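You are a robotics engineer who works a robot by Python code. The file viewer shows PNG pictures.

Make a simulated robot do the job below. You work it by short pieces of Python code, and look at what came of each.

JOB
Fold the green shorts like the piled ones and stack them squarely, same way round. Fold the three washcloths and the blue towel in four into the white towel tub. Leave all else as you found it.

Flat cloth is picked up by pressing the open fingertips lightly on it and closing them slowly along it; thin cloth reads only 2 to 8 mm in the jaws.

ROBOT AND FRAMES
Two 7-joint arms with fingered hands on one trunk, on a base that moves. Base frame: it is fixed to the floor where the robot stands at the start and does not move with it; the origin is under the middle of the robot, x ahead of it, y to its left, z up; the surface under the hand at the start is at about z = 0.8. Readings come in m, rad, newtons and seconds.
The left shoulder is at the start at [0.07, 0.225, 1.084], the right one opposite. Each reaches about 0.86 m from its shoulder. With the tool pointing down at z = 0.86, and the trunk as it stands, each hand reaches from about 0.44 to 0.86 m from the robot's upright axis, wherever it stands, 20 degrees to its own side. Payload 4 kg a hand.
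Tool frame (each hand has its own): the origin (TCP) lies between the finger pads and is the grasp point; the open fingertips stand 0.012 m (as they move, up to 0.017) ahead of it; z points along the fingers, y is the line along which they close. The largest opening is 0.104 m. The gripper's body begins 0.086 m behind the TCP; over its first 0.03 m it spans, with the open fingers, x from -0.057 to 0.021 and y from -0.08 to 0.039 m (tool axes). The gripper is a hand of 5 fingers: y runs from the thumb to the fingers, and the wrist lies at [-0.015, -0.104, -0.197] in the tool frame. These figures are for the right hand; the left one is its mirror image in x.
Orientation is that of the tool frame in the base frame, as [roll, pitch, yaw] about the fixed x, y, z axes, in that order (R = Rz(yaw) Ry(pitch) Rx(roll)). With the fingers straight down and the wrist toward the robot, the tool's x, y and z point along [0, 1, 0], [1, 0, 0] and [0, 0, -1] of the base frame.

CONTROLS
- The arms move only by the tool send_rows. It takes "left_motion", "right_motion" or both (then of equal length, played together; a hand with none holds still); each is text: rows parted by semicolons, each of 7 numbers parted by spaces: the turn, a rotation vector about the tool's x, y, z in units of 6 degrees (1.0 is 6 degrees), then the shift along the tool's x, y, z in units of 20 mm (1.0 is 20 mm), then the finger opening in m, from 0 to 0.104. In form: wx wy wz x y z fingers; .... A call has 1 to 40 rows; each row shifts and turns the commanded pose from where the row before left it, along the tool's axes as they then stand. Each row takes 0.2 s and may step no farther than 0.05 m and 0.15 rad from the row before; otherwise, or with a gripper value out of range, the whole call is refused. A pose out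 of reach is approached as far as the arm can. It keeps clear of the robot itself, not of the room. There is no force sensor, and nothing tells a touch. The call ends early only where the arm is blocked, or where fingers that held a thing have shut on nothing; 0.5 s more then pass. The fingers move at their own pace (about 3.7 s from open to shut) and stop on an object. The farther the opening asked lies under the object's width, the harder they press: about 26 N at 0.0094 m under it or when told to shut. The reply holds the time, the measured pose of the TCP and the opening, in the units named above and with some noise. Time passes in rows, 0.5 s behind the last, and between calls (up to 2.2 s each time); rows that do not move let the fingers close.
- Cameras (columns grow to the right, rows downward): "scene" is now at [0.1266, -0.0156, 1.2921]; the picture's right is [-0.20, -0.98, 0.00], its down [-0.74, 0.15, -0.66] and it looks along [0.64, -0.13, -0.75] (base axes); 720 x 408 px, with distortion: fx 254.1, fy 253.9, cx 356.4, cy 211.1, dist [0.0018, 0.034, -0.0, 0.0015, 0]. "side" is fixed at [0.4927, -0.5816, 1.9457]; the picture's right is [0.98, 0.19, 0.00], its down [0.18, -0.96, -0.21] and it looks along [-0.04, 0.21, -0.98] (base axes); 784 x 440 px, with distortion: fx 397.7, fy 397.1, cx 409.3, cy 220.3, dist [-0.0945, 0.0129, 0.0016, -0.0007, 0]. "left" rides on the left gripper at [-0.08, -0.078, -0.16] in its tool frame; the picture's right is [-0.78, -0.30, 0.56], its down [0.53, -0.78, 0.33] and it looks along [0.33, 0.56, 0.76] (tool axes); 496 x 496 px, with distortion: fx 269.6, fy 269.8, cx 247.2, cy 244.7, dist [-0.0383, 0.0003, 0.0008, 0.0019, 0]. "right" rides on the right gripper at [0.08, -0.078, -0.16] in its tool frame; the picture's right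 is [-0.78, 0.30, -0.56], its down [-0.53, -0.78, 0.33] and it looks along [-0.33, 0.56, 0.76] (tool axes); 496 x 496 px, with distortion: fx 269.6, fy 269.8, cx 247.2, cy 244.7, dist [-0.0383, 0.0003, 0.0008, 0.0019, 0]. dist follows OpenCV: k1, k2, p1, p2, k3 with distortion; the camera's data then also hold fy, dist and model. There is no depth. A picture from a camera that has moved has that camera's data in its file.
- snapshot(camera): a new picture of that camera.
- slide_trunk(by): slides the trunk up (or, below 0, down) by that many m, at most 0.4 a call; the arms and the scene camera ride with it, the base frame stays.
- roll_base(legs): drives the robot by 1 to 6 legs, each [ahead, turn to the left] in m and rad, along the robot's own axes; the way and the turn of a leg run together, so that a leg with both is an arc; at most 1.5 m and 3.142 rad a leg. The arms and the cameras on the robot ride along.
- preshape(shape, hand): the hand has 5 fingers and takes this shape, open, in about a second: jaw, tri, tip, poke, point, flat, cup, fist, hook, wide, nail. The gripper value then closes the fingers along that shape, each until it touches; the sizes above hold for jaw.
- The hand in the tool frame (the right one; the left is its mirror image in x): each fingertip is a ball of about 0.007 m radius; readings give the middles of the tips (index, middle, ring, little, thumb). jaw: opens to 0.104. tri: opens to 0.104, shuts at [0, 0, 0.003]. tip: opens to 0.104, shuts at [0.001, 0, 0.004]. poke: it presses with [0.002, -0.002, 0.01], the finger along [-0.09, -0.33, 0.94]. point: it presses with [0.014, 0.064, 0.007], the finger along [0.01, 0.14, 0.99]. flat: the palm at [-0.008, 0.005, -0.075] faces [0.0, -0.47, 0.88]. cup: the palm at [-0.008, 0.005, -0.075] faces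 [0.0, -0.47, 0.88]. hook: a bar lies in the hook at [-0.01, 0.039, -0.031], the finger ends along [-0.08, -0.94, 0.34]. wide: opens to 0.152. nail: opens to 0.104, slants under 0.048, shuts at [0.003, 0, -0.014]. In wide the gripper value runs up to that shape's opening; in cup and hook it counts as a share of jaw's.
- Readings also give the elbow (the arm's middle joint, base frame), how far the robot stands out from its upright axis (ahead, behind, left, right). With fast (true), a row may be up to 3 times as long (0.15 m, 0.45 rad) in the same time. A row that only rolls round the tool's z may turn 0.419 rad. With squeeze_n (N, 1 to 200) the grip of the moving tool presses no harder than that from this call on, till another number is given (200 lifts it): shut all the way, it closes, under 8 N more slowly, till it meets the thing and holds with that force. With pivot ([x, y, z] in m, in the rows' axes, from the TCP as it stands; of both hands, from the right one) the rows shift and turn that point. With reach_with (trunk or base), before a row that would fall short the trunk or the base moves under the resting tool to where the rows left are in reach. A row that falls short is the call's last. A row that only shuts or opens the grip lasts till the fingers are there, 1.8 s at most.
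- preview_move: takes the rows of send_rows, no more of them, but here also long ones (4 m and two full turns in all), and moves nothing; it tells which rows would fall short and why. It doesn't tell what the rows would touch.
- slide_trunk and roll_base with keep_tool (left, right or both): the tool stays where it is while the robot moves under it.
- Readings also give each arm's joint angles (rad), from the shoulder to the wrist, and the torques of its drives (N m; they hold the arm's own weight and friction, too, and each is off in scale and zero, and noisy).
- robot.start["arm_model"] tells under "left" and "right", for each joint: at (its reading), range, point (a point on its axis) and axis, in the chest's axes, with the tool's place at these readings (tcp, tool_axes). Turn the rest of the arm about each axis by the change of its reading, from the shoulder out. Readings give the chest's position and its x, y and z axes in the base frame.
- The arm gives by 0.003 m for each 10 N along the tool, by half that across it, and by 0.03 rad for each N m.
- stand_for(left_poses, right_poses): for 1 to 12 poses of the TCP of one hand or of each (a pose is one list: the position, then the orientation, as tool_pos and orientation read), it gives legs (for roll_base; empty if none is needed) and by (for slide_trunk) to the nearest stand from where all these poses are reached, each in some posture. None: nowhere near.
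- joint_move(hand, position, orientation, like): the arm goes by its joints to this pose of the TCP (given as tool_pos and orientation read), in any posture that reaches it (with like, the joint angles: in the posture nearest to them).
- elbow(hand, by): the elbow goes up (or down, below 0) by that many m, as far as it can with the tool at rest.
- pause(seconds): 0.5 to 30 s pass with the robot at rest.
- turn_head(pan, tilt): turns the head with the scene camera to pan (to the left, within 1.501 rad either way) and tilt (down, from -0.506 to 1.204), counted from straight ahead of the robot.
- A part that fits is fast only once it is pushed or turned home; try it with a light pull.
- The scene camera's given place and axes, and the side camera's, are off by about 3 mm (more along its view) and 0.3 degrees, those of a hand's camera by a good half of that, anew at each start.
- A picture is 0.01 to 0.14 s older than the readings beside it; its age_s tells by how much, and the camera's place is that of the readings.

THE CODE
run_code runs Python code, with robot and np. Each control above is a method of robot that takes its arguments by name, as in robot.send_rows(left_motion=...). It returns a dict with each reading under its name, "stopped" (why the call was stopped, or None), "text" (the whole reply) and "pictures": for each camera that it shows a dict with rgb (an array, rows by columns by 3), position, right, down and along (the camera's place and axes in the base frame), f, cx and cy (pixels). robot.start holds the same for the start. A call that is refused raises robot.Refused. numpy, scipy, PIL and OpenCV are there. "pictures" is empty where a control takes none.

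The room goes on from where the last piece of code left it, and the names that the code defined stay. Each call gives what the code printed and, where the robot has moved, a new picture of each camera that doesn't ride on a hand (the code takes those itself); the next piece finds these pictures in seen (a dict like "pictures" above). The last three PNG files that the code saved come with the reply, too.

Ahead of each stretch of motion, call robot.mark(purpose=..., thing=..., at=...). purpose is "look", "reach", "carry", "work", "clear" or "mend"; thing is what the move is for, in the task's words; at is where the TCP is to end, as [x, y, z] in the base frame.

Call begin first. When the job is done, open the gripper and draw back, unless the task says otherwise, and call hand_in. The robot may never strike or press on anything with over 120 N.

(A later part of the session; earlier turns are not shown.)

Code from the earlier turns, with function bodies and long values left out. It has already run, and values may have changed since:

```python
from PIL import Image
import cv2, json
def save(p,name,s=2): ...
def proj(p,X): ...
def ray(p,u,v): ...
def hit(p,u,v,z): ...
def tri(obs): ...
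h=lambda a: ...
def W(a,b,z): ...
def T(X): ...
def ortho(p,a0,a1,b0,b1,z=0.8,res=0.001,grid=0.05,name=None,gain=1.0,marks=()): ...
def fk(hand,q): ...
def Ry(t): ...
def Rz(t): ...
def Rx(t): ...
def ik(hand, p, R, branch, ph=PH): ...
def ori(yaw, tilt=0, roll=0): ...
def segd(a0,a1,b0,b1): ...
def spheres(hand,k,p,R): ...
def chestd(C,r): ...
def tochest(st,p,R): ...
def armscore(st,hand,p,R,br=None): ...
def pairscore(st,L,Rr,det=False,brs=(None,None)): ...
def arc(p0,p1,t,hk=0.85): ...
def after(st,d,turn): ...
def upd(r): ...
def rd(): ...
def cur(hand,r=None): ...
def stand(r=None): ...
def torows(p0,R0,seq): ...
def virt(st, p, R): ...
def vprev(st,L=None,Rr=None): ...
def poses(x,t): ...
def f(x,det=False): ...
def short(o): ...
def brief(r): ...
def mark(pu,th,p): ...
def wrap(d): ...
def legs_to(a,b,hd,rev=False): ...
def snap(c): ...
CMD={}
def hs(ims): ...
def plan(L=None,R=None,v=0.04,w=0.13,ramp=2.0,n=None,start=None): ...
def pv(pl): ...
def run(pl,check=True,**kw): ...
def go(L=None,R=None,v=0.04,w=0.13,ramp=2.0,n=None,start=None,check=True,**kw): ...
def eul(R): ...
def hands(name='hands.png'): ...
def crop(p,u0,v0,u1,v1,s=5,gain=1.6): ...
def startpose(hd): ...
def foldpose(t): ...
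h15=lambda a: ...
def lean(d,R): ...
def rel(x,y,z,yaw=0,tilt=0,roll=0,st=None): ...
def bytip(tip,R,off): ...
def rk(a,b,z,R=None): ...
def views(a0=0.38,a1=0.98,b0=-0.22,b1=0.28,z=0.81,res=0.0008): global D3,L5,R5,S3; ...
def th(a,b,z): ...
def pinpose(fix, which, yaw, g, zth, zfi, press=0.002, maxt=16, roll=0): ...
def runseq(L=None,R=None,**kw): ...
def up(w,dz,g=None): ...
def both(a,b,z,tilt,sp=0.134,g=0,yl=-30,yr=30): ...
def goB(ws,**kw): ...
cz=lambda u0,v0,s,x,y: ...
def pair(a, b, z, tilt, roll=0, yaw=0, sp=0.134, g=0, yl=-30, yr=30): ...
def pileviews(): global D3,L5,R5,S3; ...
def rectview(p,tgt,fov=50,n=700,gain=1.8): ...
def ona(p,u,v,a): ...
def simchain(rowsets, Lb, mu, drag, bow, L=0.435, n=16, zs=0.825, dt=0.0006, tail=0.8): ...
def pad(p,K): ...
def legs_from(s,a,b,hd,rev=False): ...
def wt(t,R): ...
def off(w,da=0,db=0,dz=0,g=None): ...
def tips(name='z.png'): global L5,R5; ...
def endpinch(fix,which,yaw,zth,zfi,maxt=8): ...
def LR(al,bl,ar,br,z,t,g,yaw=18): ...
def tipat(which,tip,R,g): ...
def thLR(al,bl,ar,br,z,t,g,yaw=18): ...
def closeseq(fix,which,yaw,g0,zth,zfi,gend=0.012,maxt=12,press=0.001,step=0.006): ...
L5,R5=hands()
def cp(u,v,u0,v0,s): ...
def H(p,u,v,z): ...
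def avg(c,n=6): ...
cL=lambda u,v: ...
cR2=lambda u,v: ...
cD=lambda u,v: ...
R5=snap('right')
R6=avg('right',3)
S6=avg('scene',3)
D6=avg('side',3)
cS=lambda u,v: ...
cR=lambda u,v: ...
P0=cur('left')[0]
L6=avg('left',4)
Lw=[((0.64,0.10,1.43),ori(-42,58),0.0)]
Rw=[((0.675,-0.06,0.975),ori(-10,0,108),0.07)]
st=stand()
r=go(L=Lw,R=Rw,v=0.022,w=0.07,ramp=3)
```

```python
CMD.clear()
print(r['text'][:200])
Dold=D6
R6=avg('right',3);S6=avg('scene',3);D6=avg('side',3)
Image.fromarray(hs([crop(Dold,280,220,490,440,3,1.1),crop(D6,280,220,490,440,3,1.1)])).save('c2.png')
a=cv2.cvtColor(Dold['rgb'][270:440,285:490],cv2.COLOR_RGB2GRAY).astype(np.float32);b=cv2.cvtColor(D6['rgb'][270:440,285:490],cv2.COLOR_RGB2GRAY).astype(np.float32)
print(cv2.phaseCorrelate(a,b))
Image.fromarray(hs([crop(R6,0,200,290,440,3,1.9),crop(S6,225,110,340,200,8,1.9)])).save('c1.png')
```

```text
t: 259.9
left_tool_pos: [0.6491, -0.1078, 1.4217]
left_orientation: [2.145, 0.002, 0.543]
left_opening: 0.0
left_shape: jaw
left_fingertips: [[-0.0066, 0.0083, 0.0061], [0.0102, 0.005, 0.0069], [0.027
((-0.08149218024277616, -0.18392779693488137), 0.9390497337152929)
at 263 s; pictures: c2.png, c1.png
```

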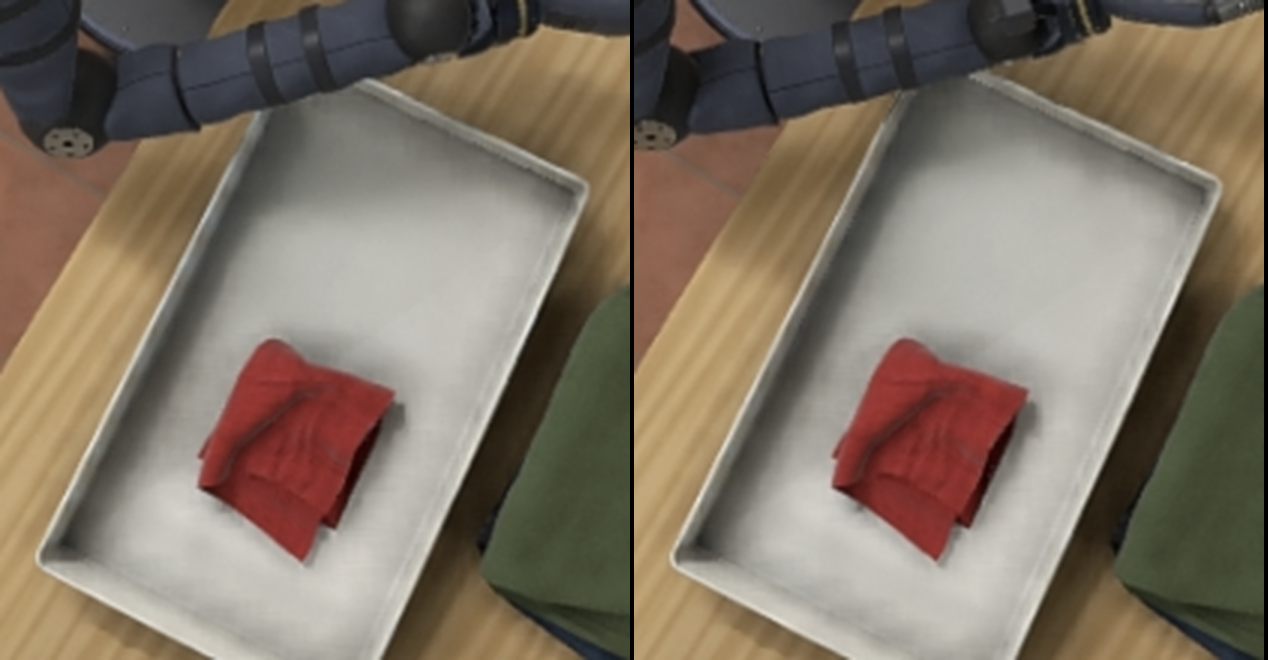

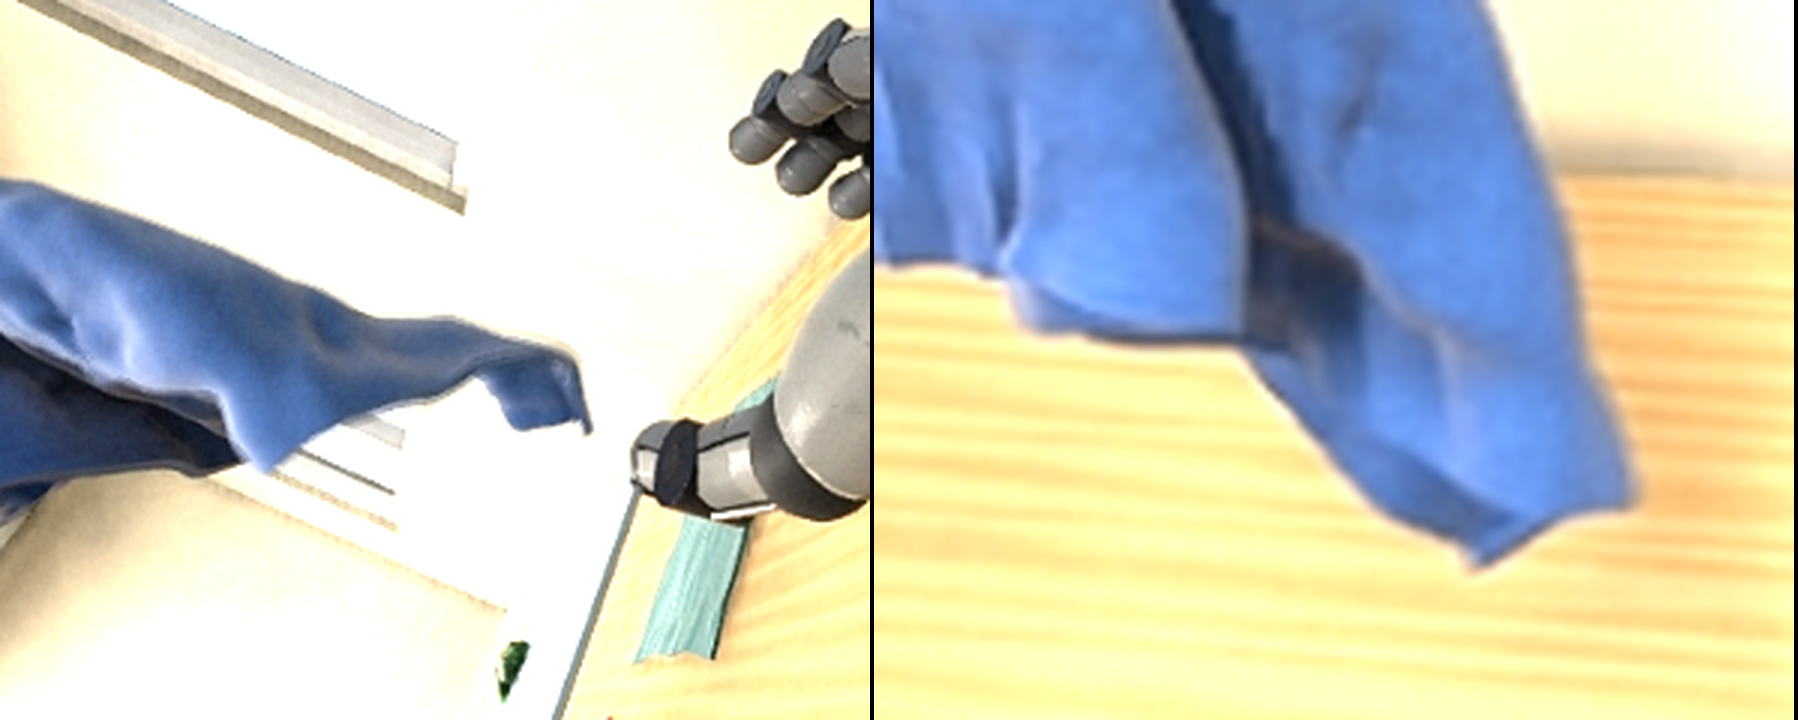

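```python
R6=avg('right',2);S6=avg('scene',2)
Image.fromarray(hs([crop(R6,60,270,220,380,5.5,1.9),crop(S6,255,130,335,200,9,1.9)])).save('c1.png')
cS=lambda u,v:(S6,*cp(u-873,v,225,110,8)); cR=lambda u,v:(R6,*cp(u,v,0,200,3))
for nm,o in [('B',[cS(1477,570),cR(588,433)]),('r1',[cS(1560,518),cR(578,365)]),('r2',[cS(1635,503),cR(530,350)]),('r3',[cS(1510,510),cR(265,470)]),('l1',[cS(1385,510),cR(515,428)])]:
    X,e=tri(o);print(nm,T(X).round(3),np.round(e,1).tolist())
```

```text
B [0.698 0.098 1.005] [[-0.0, 0.0], [-0.0, -0.1]]
r1 [0.709 0.073 1.019] [[0.2, -0.6], [0.3, 1.4]]
r2 [0.695 0.047 1.038] [[0.1, -0.2], [0.1, 0.5]]
r3 [0.633 0.062 1.093] [[0.0, -0.0], [-0.0, 0.0]]
l1 [0.696 0.119 1.031] [[0.1, -0.3], [0.1, 0.5]]
at 265 s; pictures: c1.png
```

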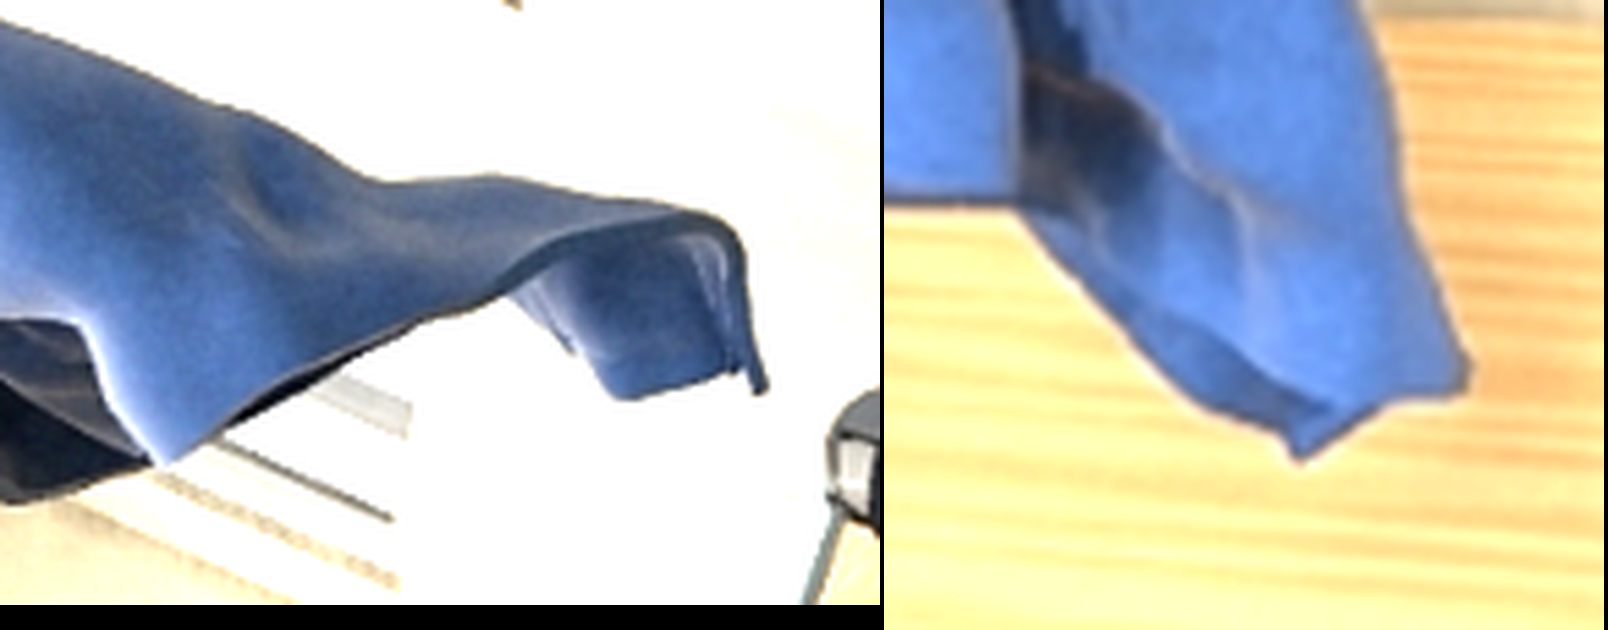

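```python
mark('reach','blue towel',(0.705,0.095,1.034))
r=go(R=[((0.693,0.02,1.012),ori(-8,0,108),0.07),((0.705,0.095,1.034),ori(-5,0,110),0.07)],v=0.025)
R6=avg('right',2);S6=avg('scene',2)
Image.fromarray(hs([crop(R6,100,190,330,420,3.5,1.7),crop(S6,255,120,385,220,7,1.7)])).save('c1.png')
```

```text
t 267.6 stopped None stand [0.159, -0.066, 3.61, 1.223]
  left [0.6493, 0.1078, 1.4213] y [0.42, -0.35, 0.84] z [0.64, -0.54, -0.54] g 0.0 el [0.34, 0.47, 1.26]
     q [1.794, 1.168, -1.051, 2.061, 1.477, -0.576, 0.476] tq [9.51, -1.38, 6.99, -1.63, -0.7, 1.35, 0.11]
  right [0.7047, 0.0951, 1.0343] y [1.0, -0.09, -0.0] z [0.08, 0.94, 0.34] g 0.0712 el [0.37, -0.3, 0.92]
     q [0.36, 0.11, -0.771, 1.557, 0.604, 0.113, 1.508] tq [17.36, -2.66, 1.82, 8.09, -0.03, 1.34, -0.22]
   err right [-0.3, 0.1, 0.3] mm 0.14 deg
at 268 s; pictures: scene, side, c1.png
```

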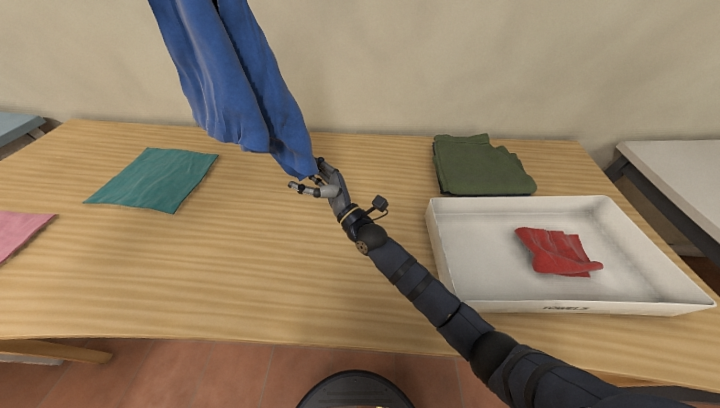

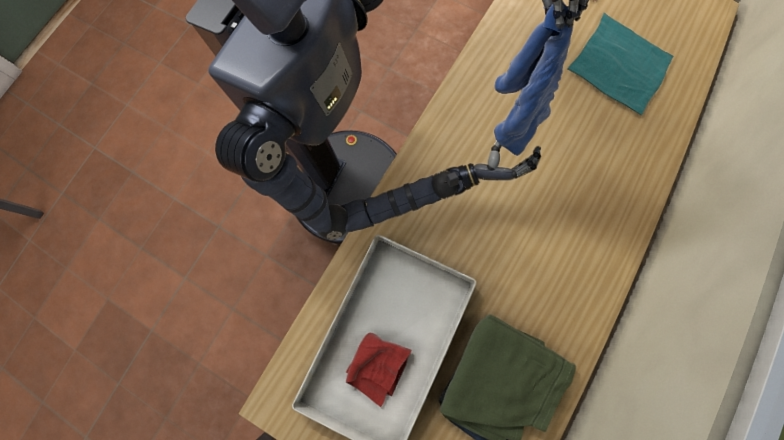

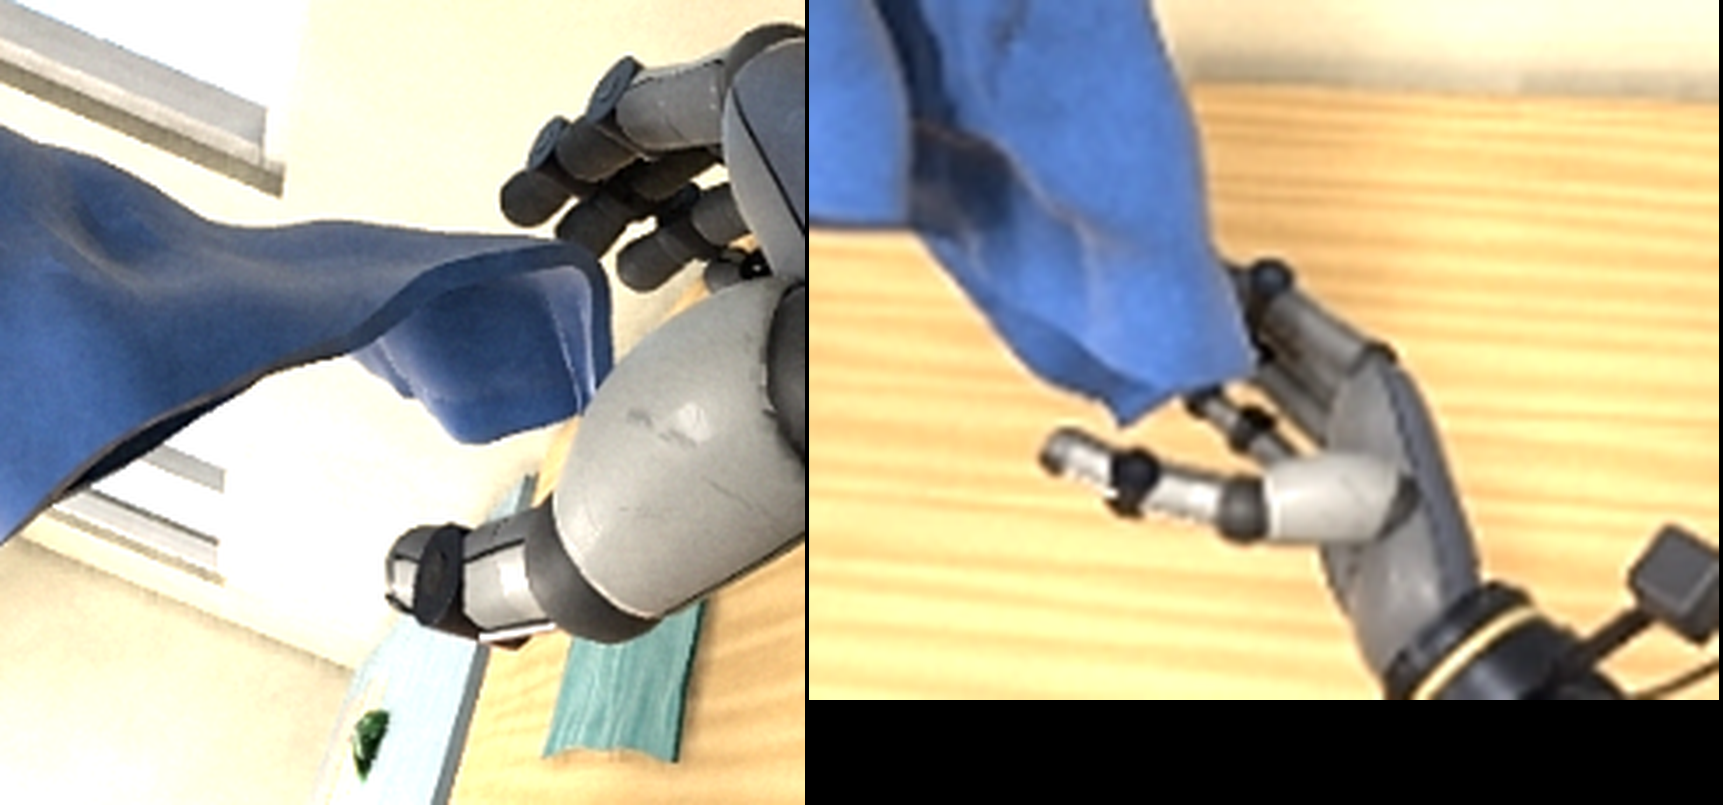

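```python
p=np.array((0.709,0.093,1.038));R_=ori(-5,0,110)
r=runseq(R=[(p,R_,0.05),(p,R_,0.0),(p,R_,0.0)],squeeze_n=14)
print(r['right_fingertips'])
R6=avg('right',2);S6=avg('scene',2)
Image.fromarray(hs([crop(R6,100,190,330,420,3.5,1.7),crop(S6,255,120,385,220,7,1.7)])).save('c1.png')
```

```text
t 270.7 stopped None stand [0.159, -0.066, 3.61, 1.223]
  left [0.6493, 0.1081, 1.4212] y [0.42, -0.35, 0.84] z [0.64, -0.54, -0.54] g 0.0 el [0.34, 0.47, 1.26]
     q [1.794, 1.168, -1.051, 2.061, 1.477, -0.576, 0.476] tq [9.52, -2.39, 6.77, -1.69, -0.76, 1.22, 0.08]
  right [0.7093, 0.0928, 1.0377] y [1.0, -0.09, -0.0] z [0.08, 0.94, 0.34] g 0.0 el [0.38, -0.3, 0.92]
     q [0.372, 0.115, -0.768, 1.555, 0.609, 0.106, 1.515] tq [18.21, -2.13, 1.85, 7.85, 0.01, 1.44, -0.15]
   err right [0.3, -0.2, -0.3] mm 0.1 deg
[[0.0044, 0.0056, 0.005], [-0.0123, 0.0031, 0.0044], [-0.0283, -0.0005, -0.0005], [-0.042, 0.0021, -0.0121], [-0.0025, -0.0089, 0.004]]
at 271 s; pictures: scene, side, c1.png
```

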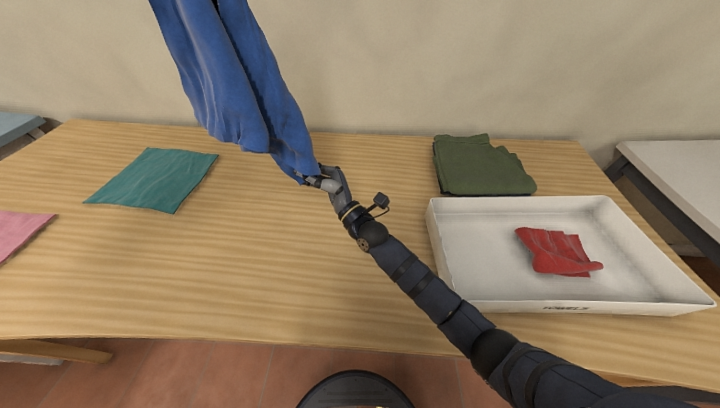

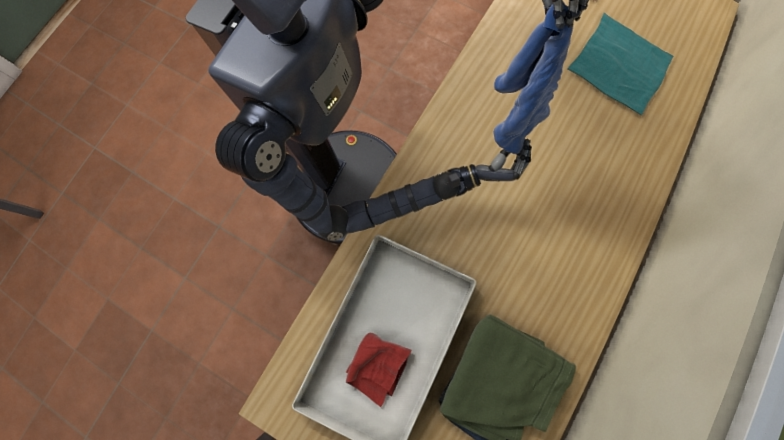

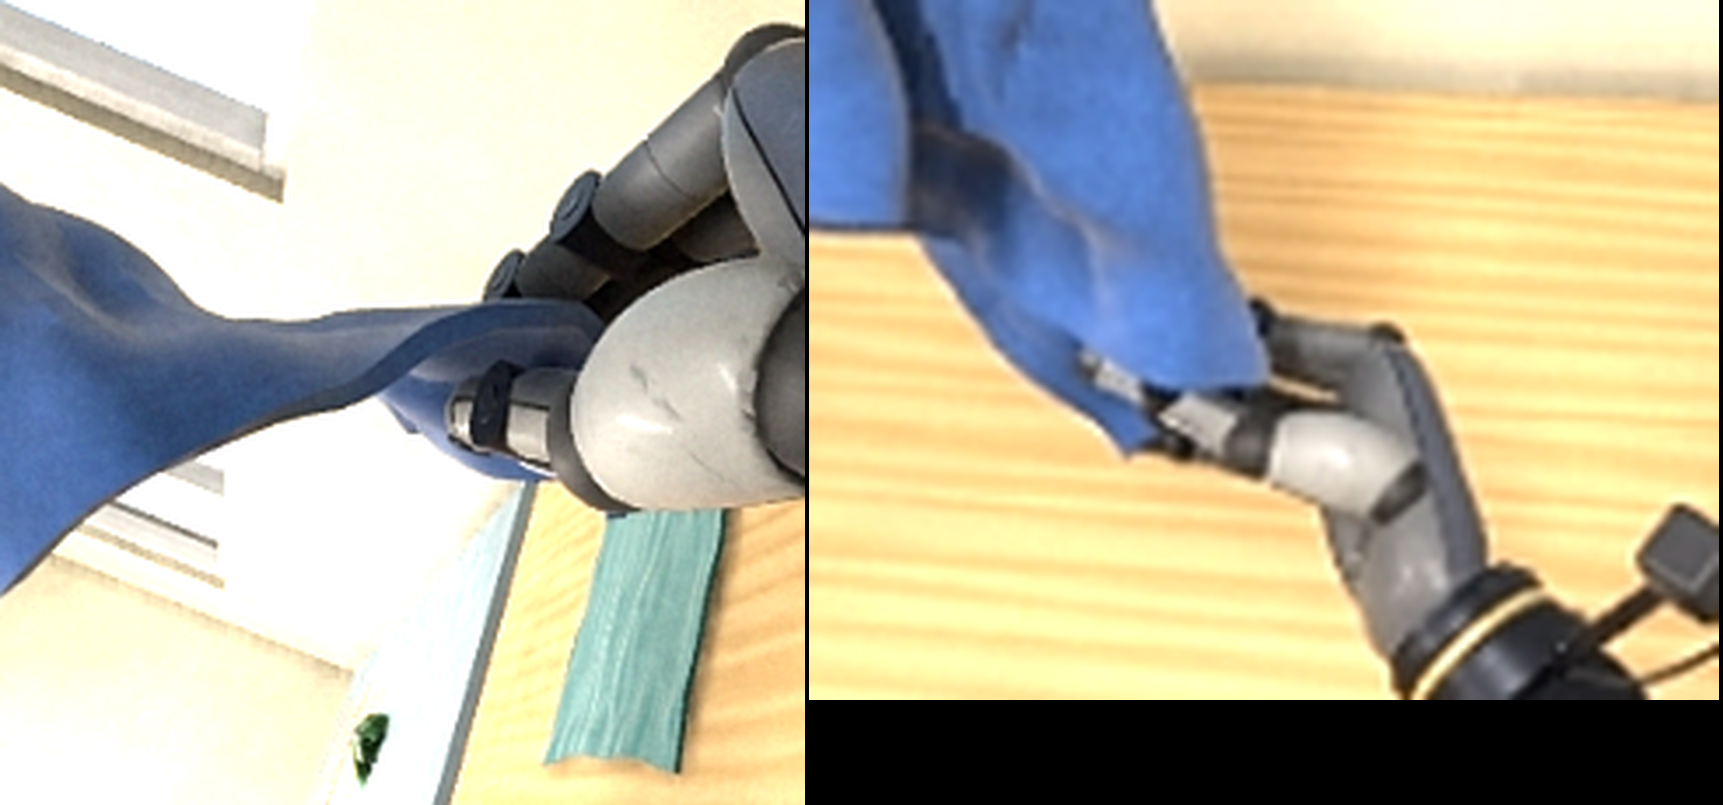

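```python
Lw=[((0.655,0.24,1.34),ori(-35,52),0.0),((0.66,0.28,1.20),ori(-30,40),0.0),((0.67,0.23,1.05),ori(-30,25),0.0)]
Rw=[((0.71,0.06,1.11),ori(-2,8,75),0.0),((0.705,0.01,1.19),ori(4,25,38),0.0),((0.70,-0.02,1.27),ori(10,45,5),0.0)]
print(pv(plan(Lw,Rw)))
print([round(float(pairscore(stand(),(np.array(l[0]),l[1]),(np.array(q[0]),q[1]))),3) for l,q in zip(Lw,Rw)])
mark('work','blue towel',(0.70,-0.02,1.27))
r=go(L=Lw,R=Rw,v=0.035,w=0.12)
hands()
```

```text
(17, ['every row is in reach'])
[0.095, 0.084, 0.073]
t 275.3 stopped None stand [0.159, -0.066, 3.61, 1.223]
  left [0.6712, 0.2294, 1.0501] y [0.78, -0.45, 0.43] z [0.37, -0.22, -0.9] g 0.0 el [0.26, 0.49, 1.21]
     q [1.246, 1.431, -1.353, 2.096, 1.314, -0.422, 0.188] tq [7.43, 3.33, 8.22, 0.36, -0.46, 1.2, 0.03]
  right [0.7002, -0.0195, 1.269] y [0.7, 0.13, 0.71] z [0.68, 0.21, -0.71] g 0.0 el [0.56, -0.34, 1.17]
     q [1.365, 0.283, -0.976, 2.149, 0.199, -1.719, 1.086] tq [22.26, 0.84, 4.96, -0.21, -0.82, 0.99, -0.06]
   err left [1.2, -0.6, 0.1] mm 0.43 deg
   err right [0.2, 0.5, -1.0] mm 0.19 deg
at 275 s; pictures: scene, side, hands.png
```

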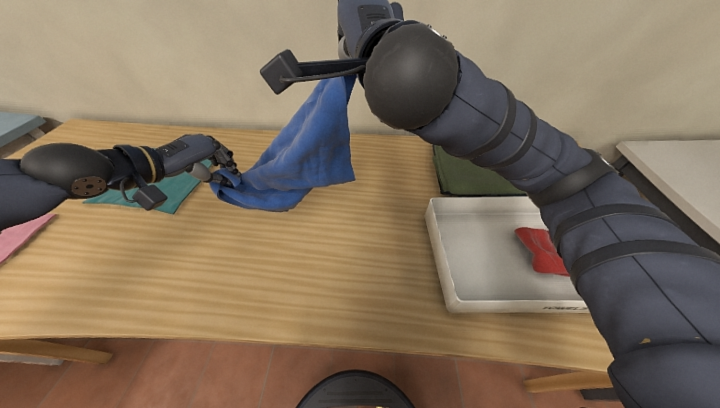

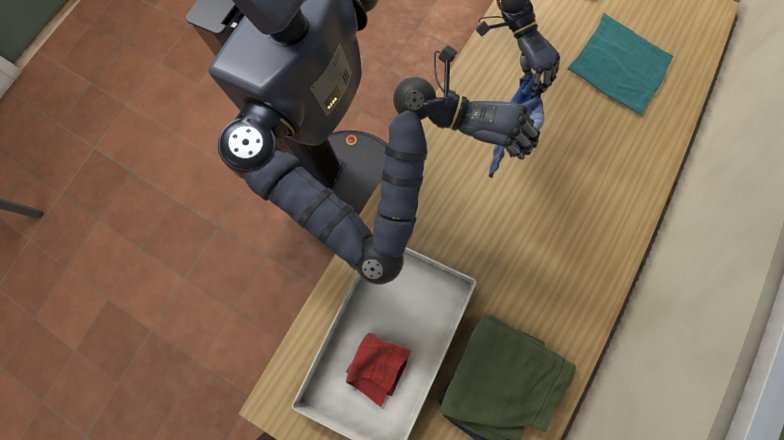

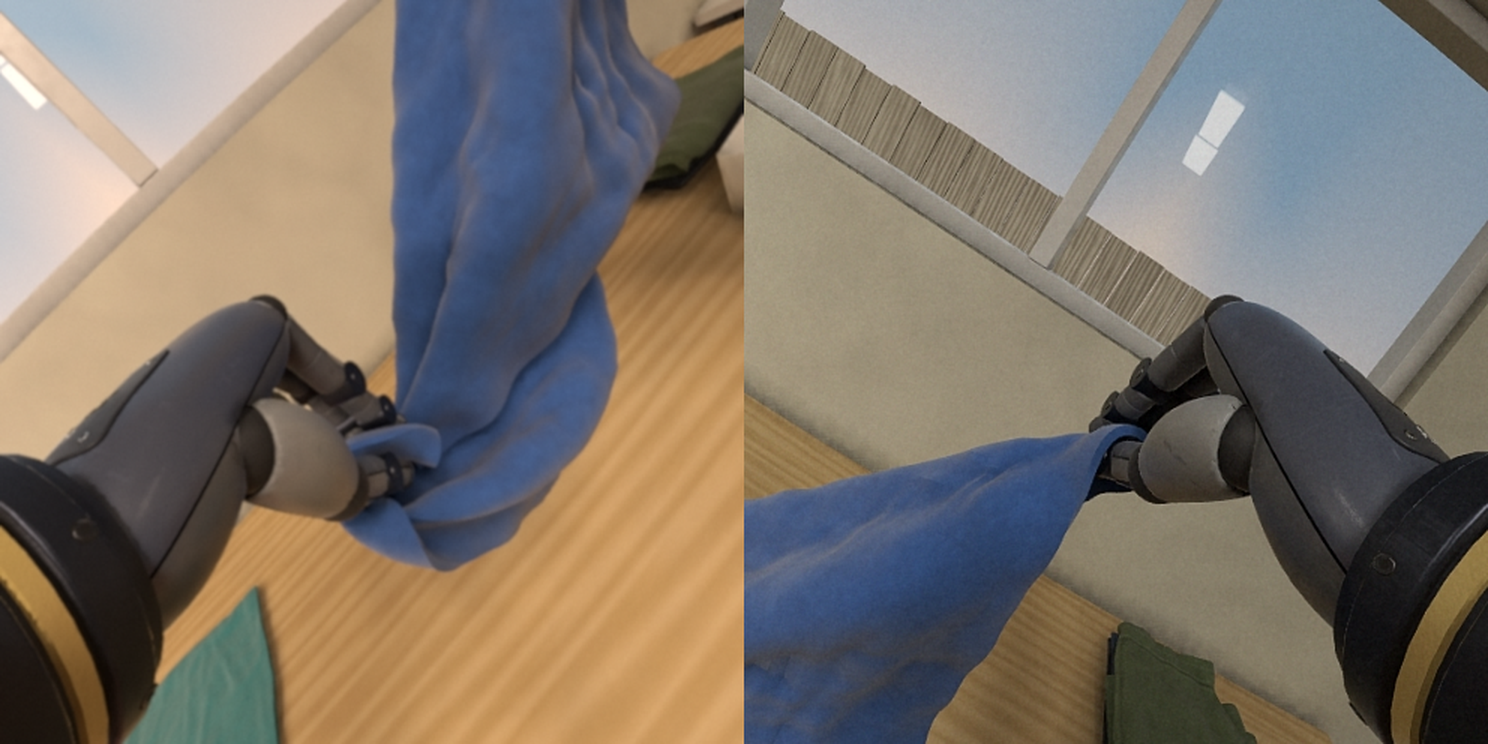

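```python
Lw=[((0.635,0.27,1.09),ori(-30,10),0.0),((0.62,0.28,1.04),ori(-30,3),0.0),((0.735,0.282,0.98),ori(-30,10),0.0),((0.845,0.282,0.86),ori(-30,15),0.0)]
Rw=[((0.64,-0.07,1.12),ori(28,15),0.0),((0.62,-0.083,1.04),ori(33,3),0.0),((0.735,-0.083,0.98),ori(33,10),0.0),((0.845,-0.083,0.88),ori(33,15),0.0)]
print(pv(plan(Lw,Rw)))
print([round(float(pairscore(stand(),(np.array(l[0]),l[1]),(np.array(q[0]),q[1]))),3) for l,q in zip(Lw,Rw)])
mark('work','blue towel',(0.845,0.282,0.86))
r=go(L=Lw,R=Rw,v=0.035,w=0.12)
views(0.4,1.0,-0.25,0.45,0.805,0.001)
```

```text
(16, ['every row is in reach'])
[0.048, 0.056, 0.111, 0.09]
t 280.6 stopped None stand [0.159, -0.066, 3.61, 1.223]
  left [0.8457, 0.2806, 0.8598] y [0.84, -0.48, 0.26] z [0.22, -0.13, -0.97] g 0.0 el [0.42, 0.39, 1.1]
     q [1.03, 0.756, -1.201, 0.983, 1.868, -0.564, -0.785] tq [16.53, 4.58, 6.99, 2.63, -0.12, 0.91, 0.08]
  right [0.8446, -0.0829, 0.8795] y [0.81, 0.53, 0.26] z [0.22, 0.14, -0.97] g 0.0 el [0.5, -0.39, 1.04]
     q [0.902, 0.421, -1.037, 1.342, 0.675, -0.745, 0.33] tq [26.25, 2.03, 4.97, 4.04, -0.2, 1.1, -0.06]
   err left [0.7, -1.4, -0.2] mm 0.17 deg
   err right [-0.4, 0.1, -0.5] mm 0.31 deg
at 281 s; pictures: scene, side, hands.png, o1.png
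```

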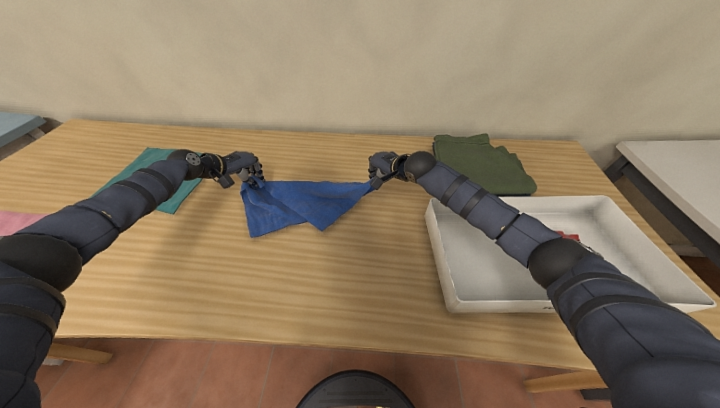

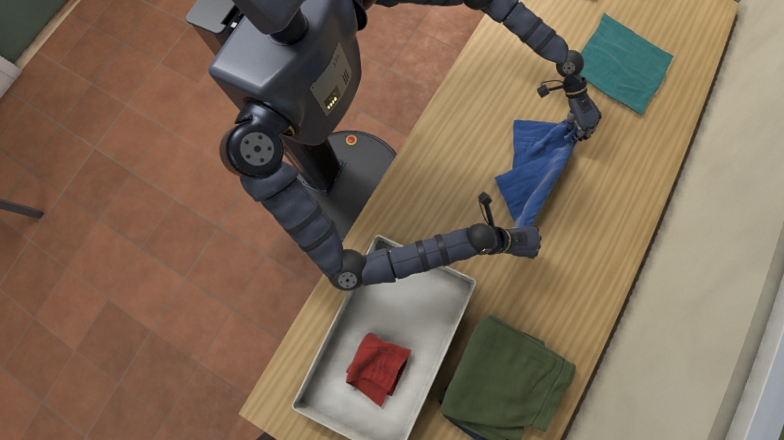

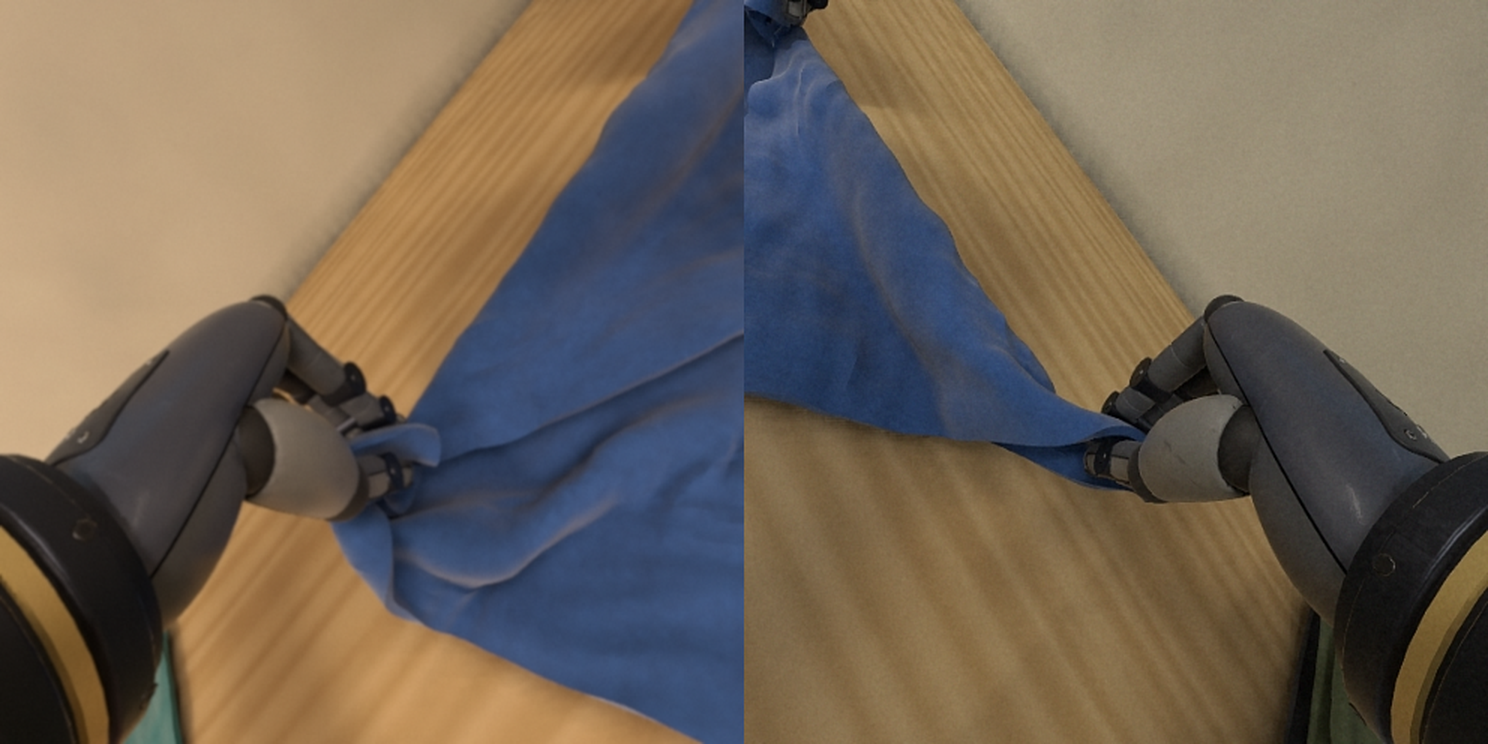

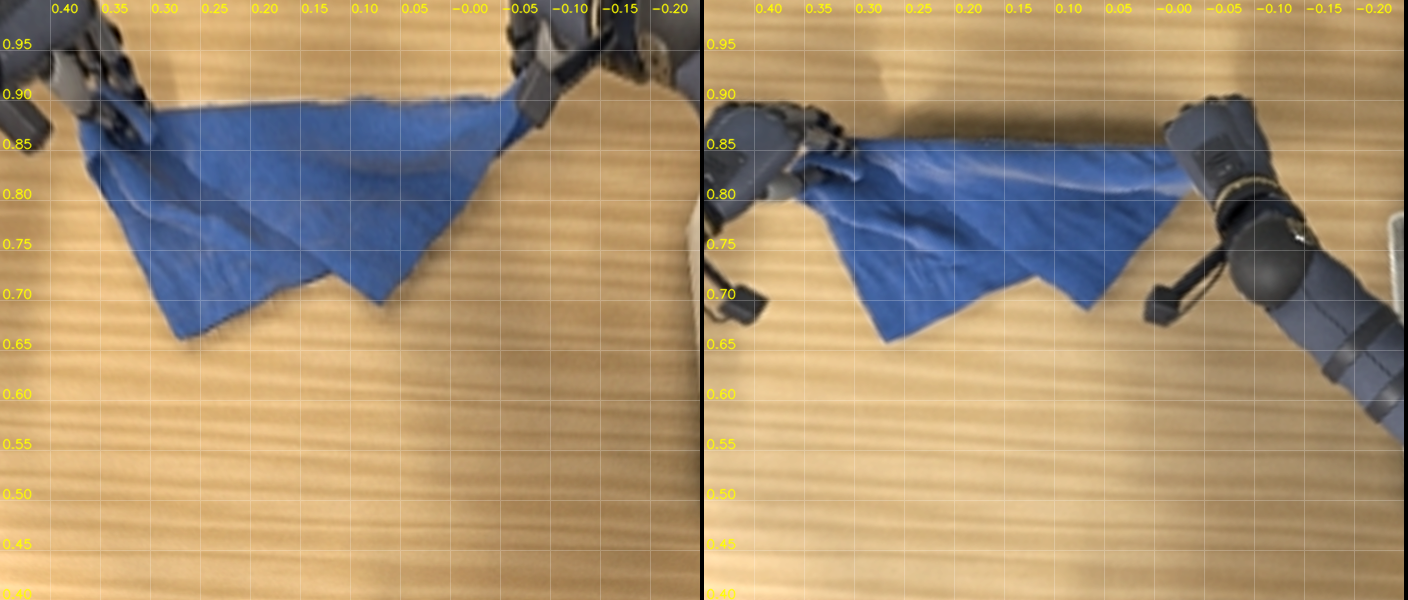

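```python
fixA=(0.740,0.076)
wA=pinpose(fixA,'f',8,0.052,0.807,0.812,press=0.001)
Lw=[((0.85,0.288,0.858),ori(-30,15),0.045),((0.852,0.292,0.862),ori(-30,15),0.05),((0.83,0.27,0.91),ori(-25,10),0.052),((0.735,0.12,0.895),ori(0,4),0.052),up(wA,0.045)]
Rw=[((0.845,-0.083,0.878),ori(36,15),0.0),((0.845,-0.083,0.876),ori(39,15),0.0),((0.845,-0.083,0.87),ori(50,17),0.0),((0.845,-0.083,0.86),ori(68,20),0.0),((0.845,-0.083,0.858),ori(72,20),0.0)]
print([round(float(pairscore(stand(),(np.array(l[0]),l[1]),(np.array(q[0]),q[1]))),3) for l,q in zip(Lw,Rw)])
print(pv(plan(Lw,Rw)))
mark('reach','blue towel',tuple(wA[0]))
r=runseq(L=[(np.array((0.847,0.284,0.857)),ori(-30,15),0.045)],R=[(np.array(Rw[0][0]),Rw[0][1],0.0)])
r=go(L=Lw[1:],R=Rw[1:],v=0.035,w=0.12)
views(0.55,0.95,-0.2,0.4,0.805,0.0008)
```

```text
[0.09, 0.09, 0.09, 0.078, 0.067]
(11, ['every row is in reach'])
t 281.6 stopped None stand [0.159, -0.066, 3.61, 1.223]
  left [0.8483, 0.2828, 0.8574] y [0.84, -0.48, 0.26] z [0.22, -0.13, -0.97] g 0.0442 el [0.42, 0.39, 1.1]
     q [1.026, 0.742, -1.189, 0.953, 1.878, -0.572, -0.813] tq [16.18, 4.2, 6.74, 3.08, -0.01, 0.71, 0.1]
  right [0.8447, -0.0838, 0.8771] y [0.78, 0.57, 0.26] z [0.21, 0.15, -0.97] g 0.0 el [0.5, -0.39, 1.04]
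     q [0.915, 0.431, -1.051, 1.319, 0.763, -0.707, 0.241] tq [25.99, 1.58, 5.19, 4.9, -0.15, 1.11, -0.08]
   err left [1.3, -1.2, 0.4] mm 0.12 deg
   err right [-0.3, -0.8, -0.9] mm 0.02 deg
t 284.5 stopped None stand [0.159, -0.066, 3.61, 1.222]
  left [0.7088, 0.0703, 0.8577] y [0.99, 0.14, 0.09] z [0.09, 0.01, -1.0] g 0.0514 el [0.45, 0.35, 1.09]
     q [1.066, 0.595, -1.508, 1.833, 0.372, -1.325, 1.466] tq [13.95, 0.66, 7.35, 3.46, -1.27, 0.19, 0.02]
  right [0.8445, -0.0828, 0.8578] y [0.29, 0.89, 0.35] z [0.11, 0.33, -0.94] g 0.0 el [0.52, -0.35, 1.05]
     q [0.976, 0.3, -0.911, 0.794, 1.789, -0.92, -1.237] tq [29.08, 1.79, 3.32, 4.5, 0.64, 0.67, 0.02]
   err left [1.7, -1.1, 0.7] mm 0.44 deg
   err right [-0.5, 0.2, -0.2] mm 0.36 deg
at 285 s; pictures: scene, side, hands.png, o1.png
```

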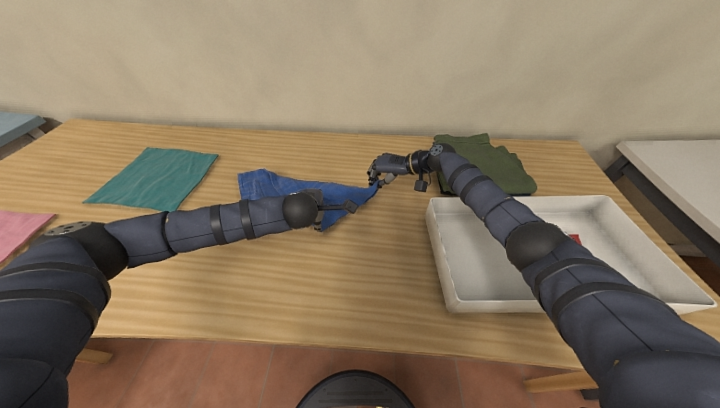

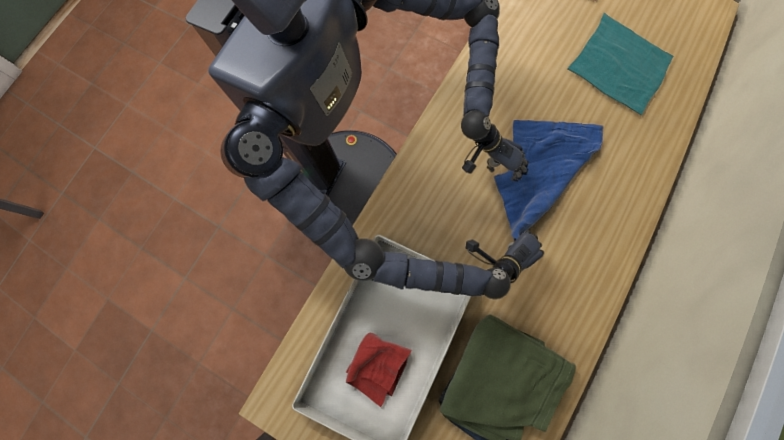

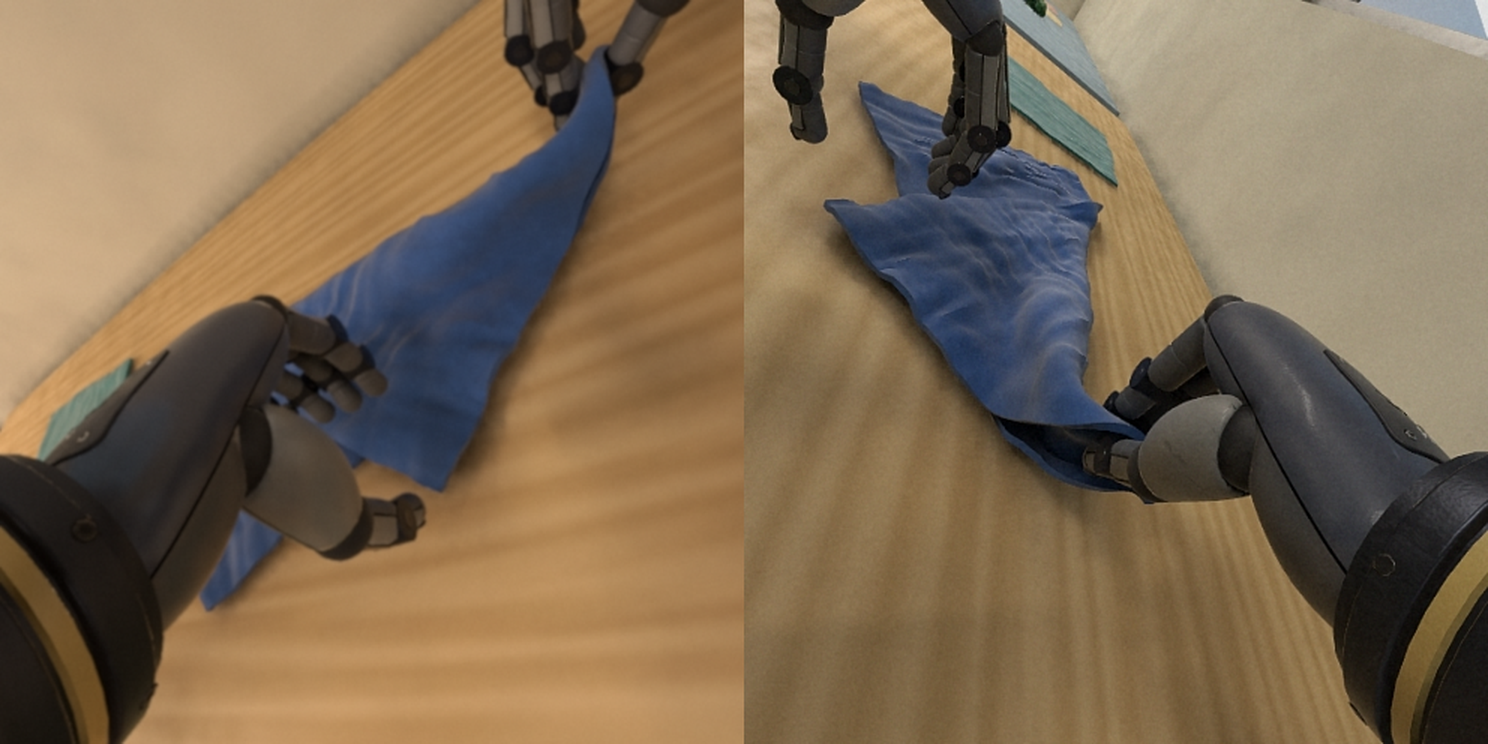

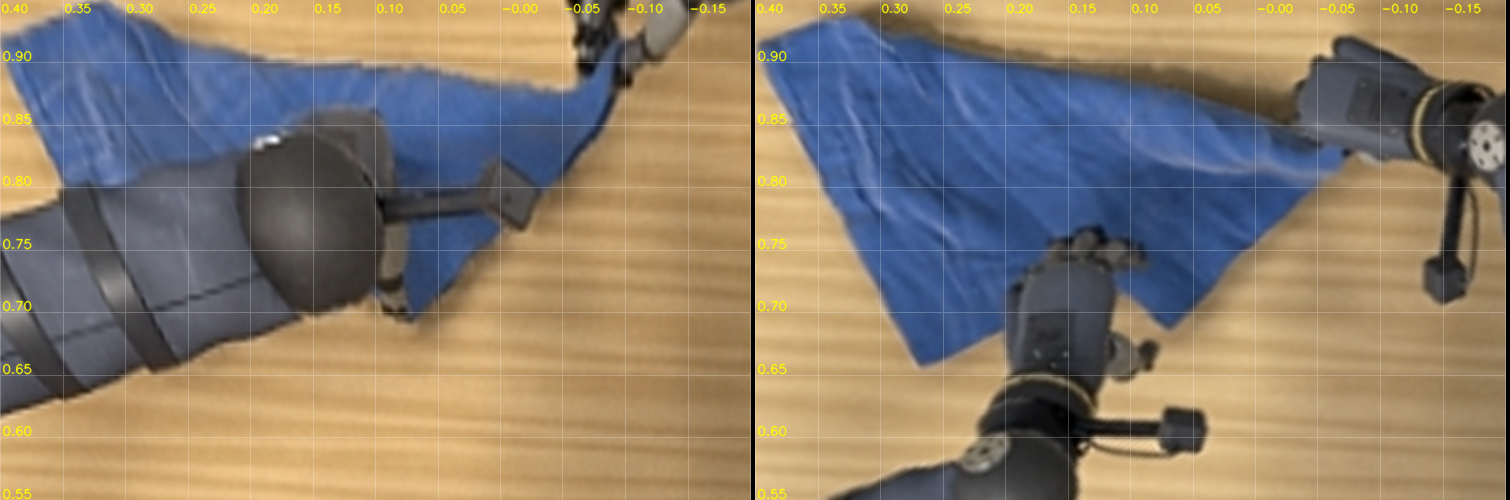

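```python
X,e=tri([(L5,443/1.5,491/1.5),(R5,(826-744)/1.5,202/1.5)]);A=T(X);print(A.round(3),e)
d=np.array([np.cos(np.radians(8)),np.sin(np.radians(8))])
fixA=A[:2]+0.050*d+np.array([0,-0.001]);print(fixA)
wA=pinpose(fixA,'f',8,0.050,0.807,0.812,press=0.001)
r=go(L=[wA],v=0.02)
tips()
```

```text
[0.695 0.067 0.809] [array([-1.6, -1.7]), array([-2.3,  0.2])]
[0.74426213 0.07323888]
t 286.0 stopped None stand [0.158, -0.066, 3.61, 1.223]
  left [0.7139, 0.0665, 0.815] y [0.99, 0.14, 0.09] z [0.09, 0.0, -1.0] g 0.0506 el [0.45, 0.34, 1.07]
     q [1.011, 0.555, -1.545, 1.723, 0.304, -1.236, 1.494] tq [11.95, -0.13, 5.43, 3.03, -0.6, 0.35, 0.07]
  right [0.844, -0.0831, 0.8583] y [0.29, 0.89, 0.35] z [0.11, 0.33, -0.94] g 0.0 el [0.52, -0.35, 1.05]
     q [0.974, 0.3, -0.911, 0.791, 1.789, -0.92, -1.239] tq [28.02, 1.34, 3.12, 4.53, 0.66, 0.6, -0.1]
   err left [1.6, -2.2, 3.0] mm 0.52 deg
at 286 s; pictures: scene, side, z.png
```

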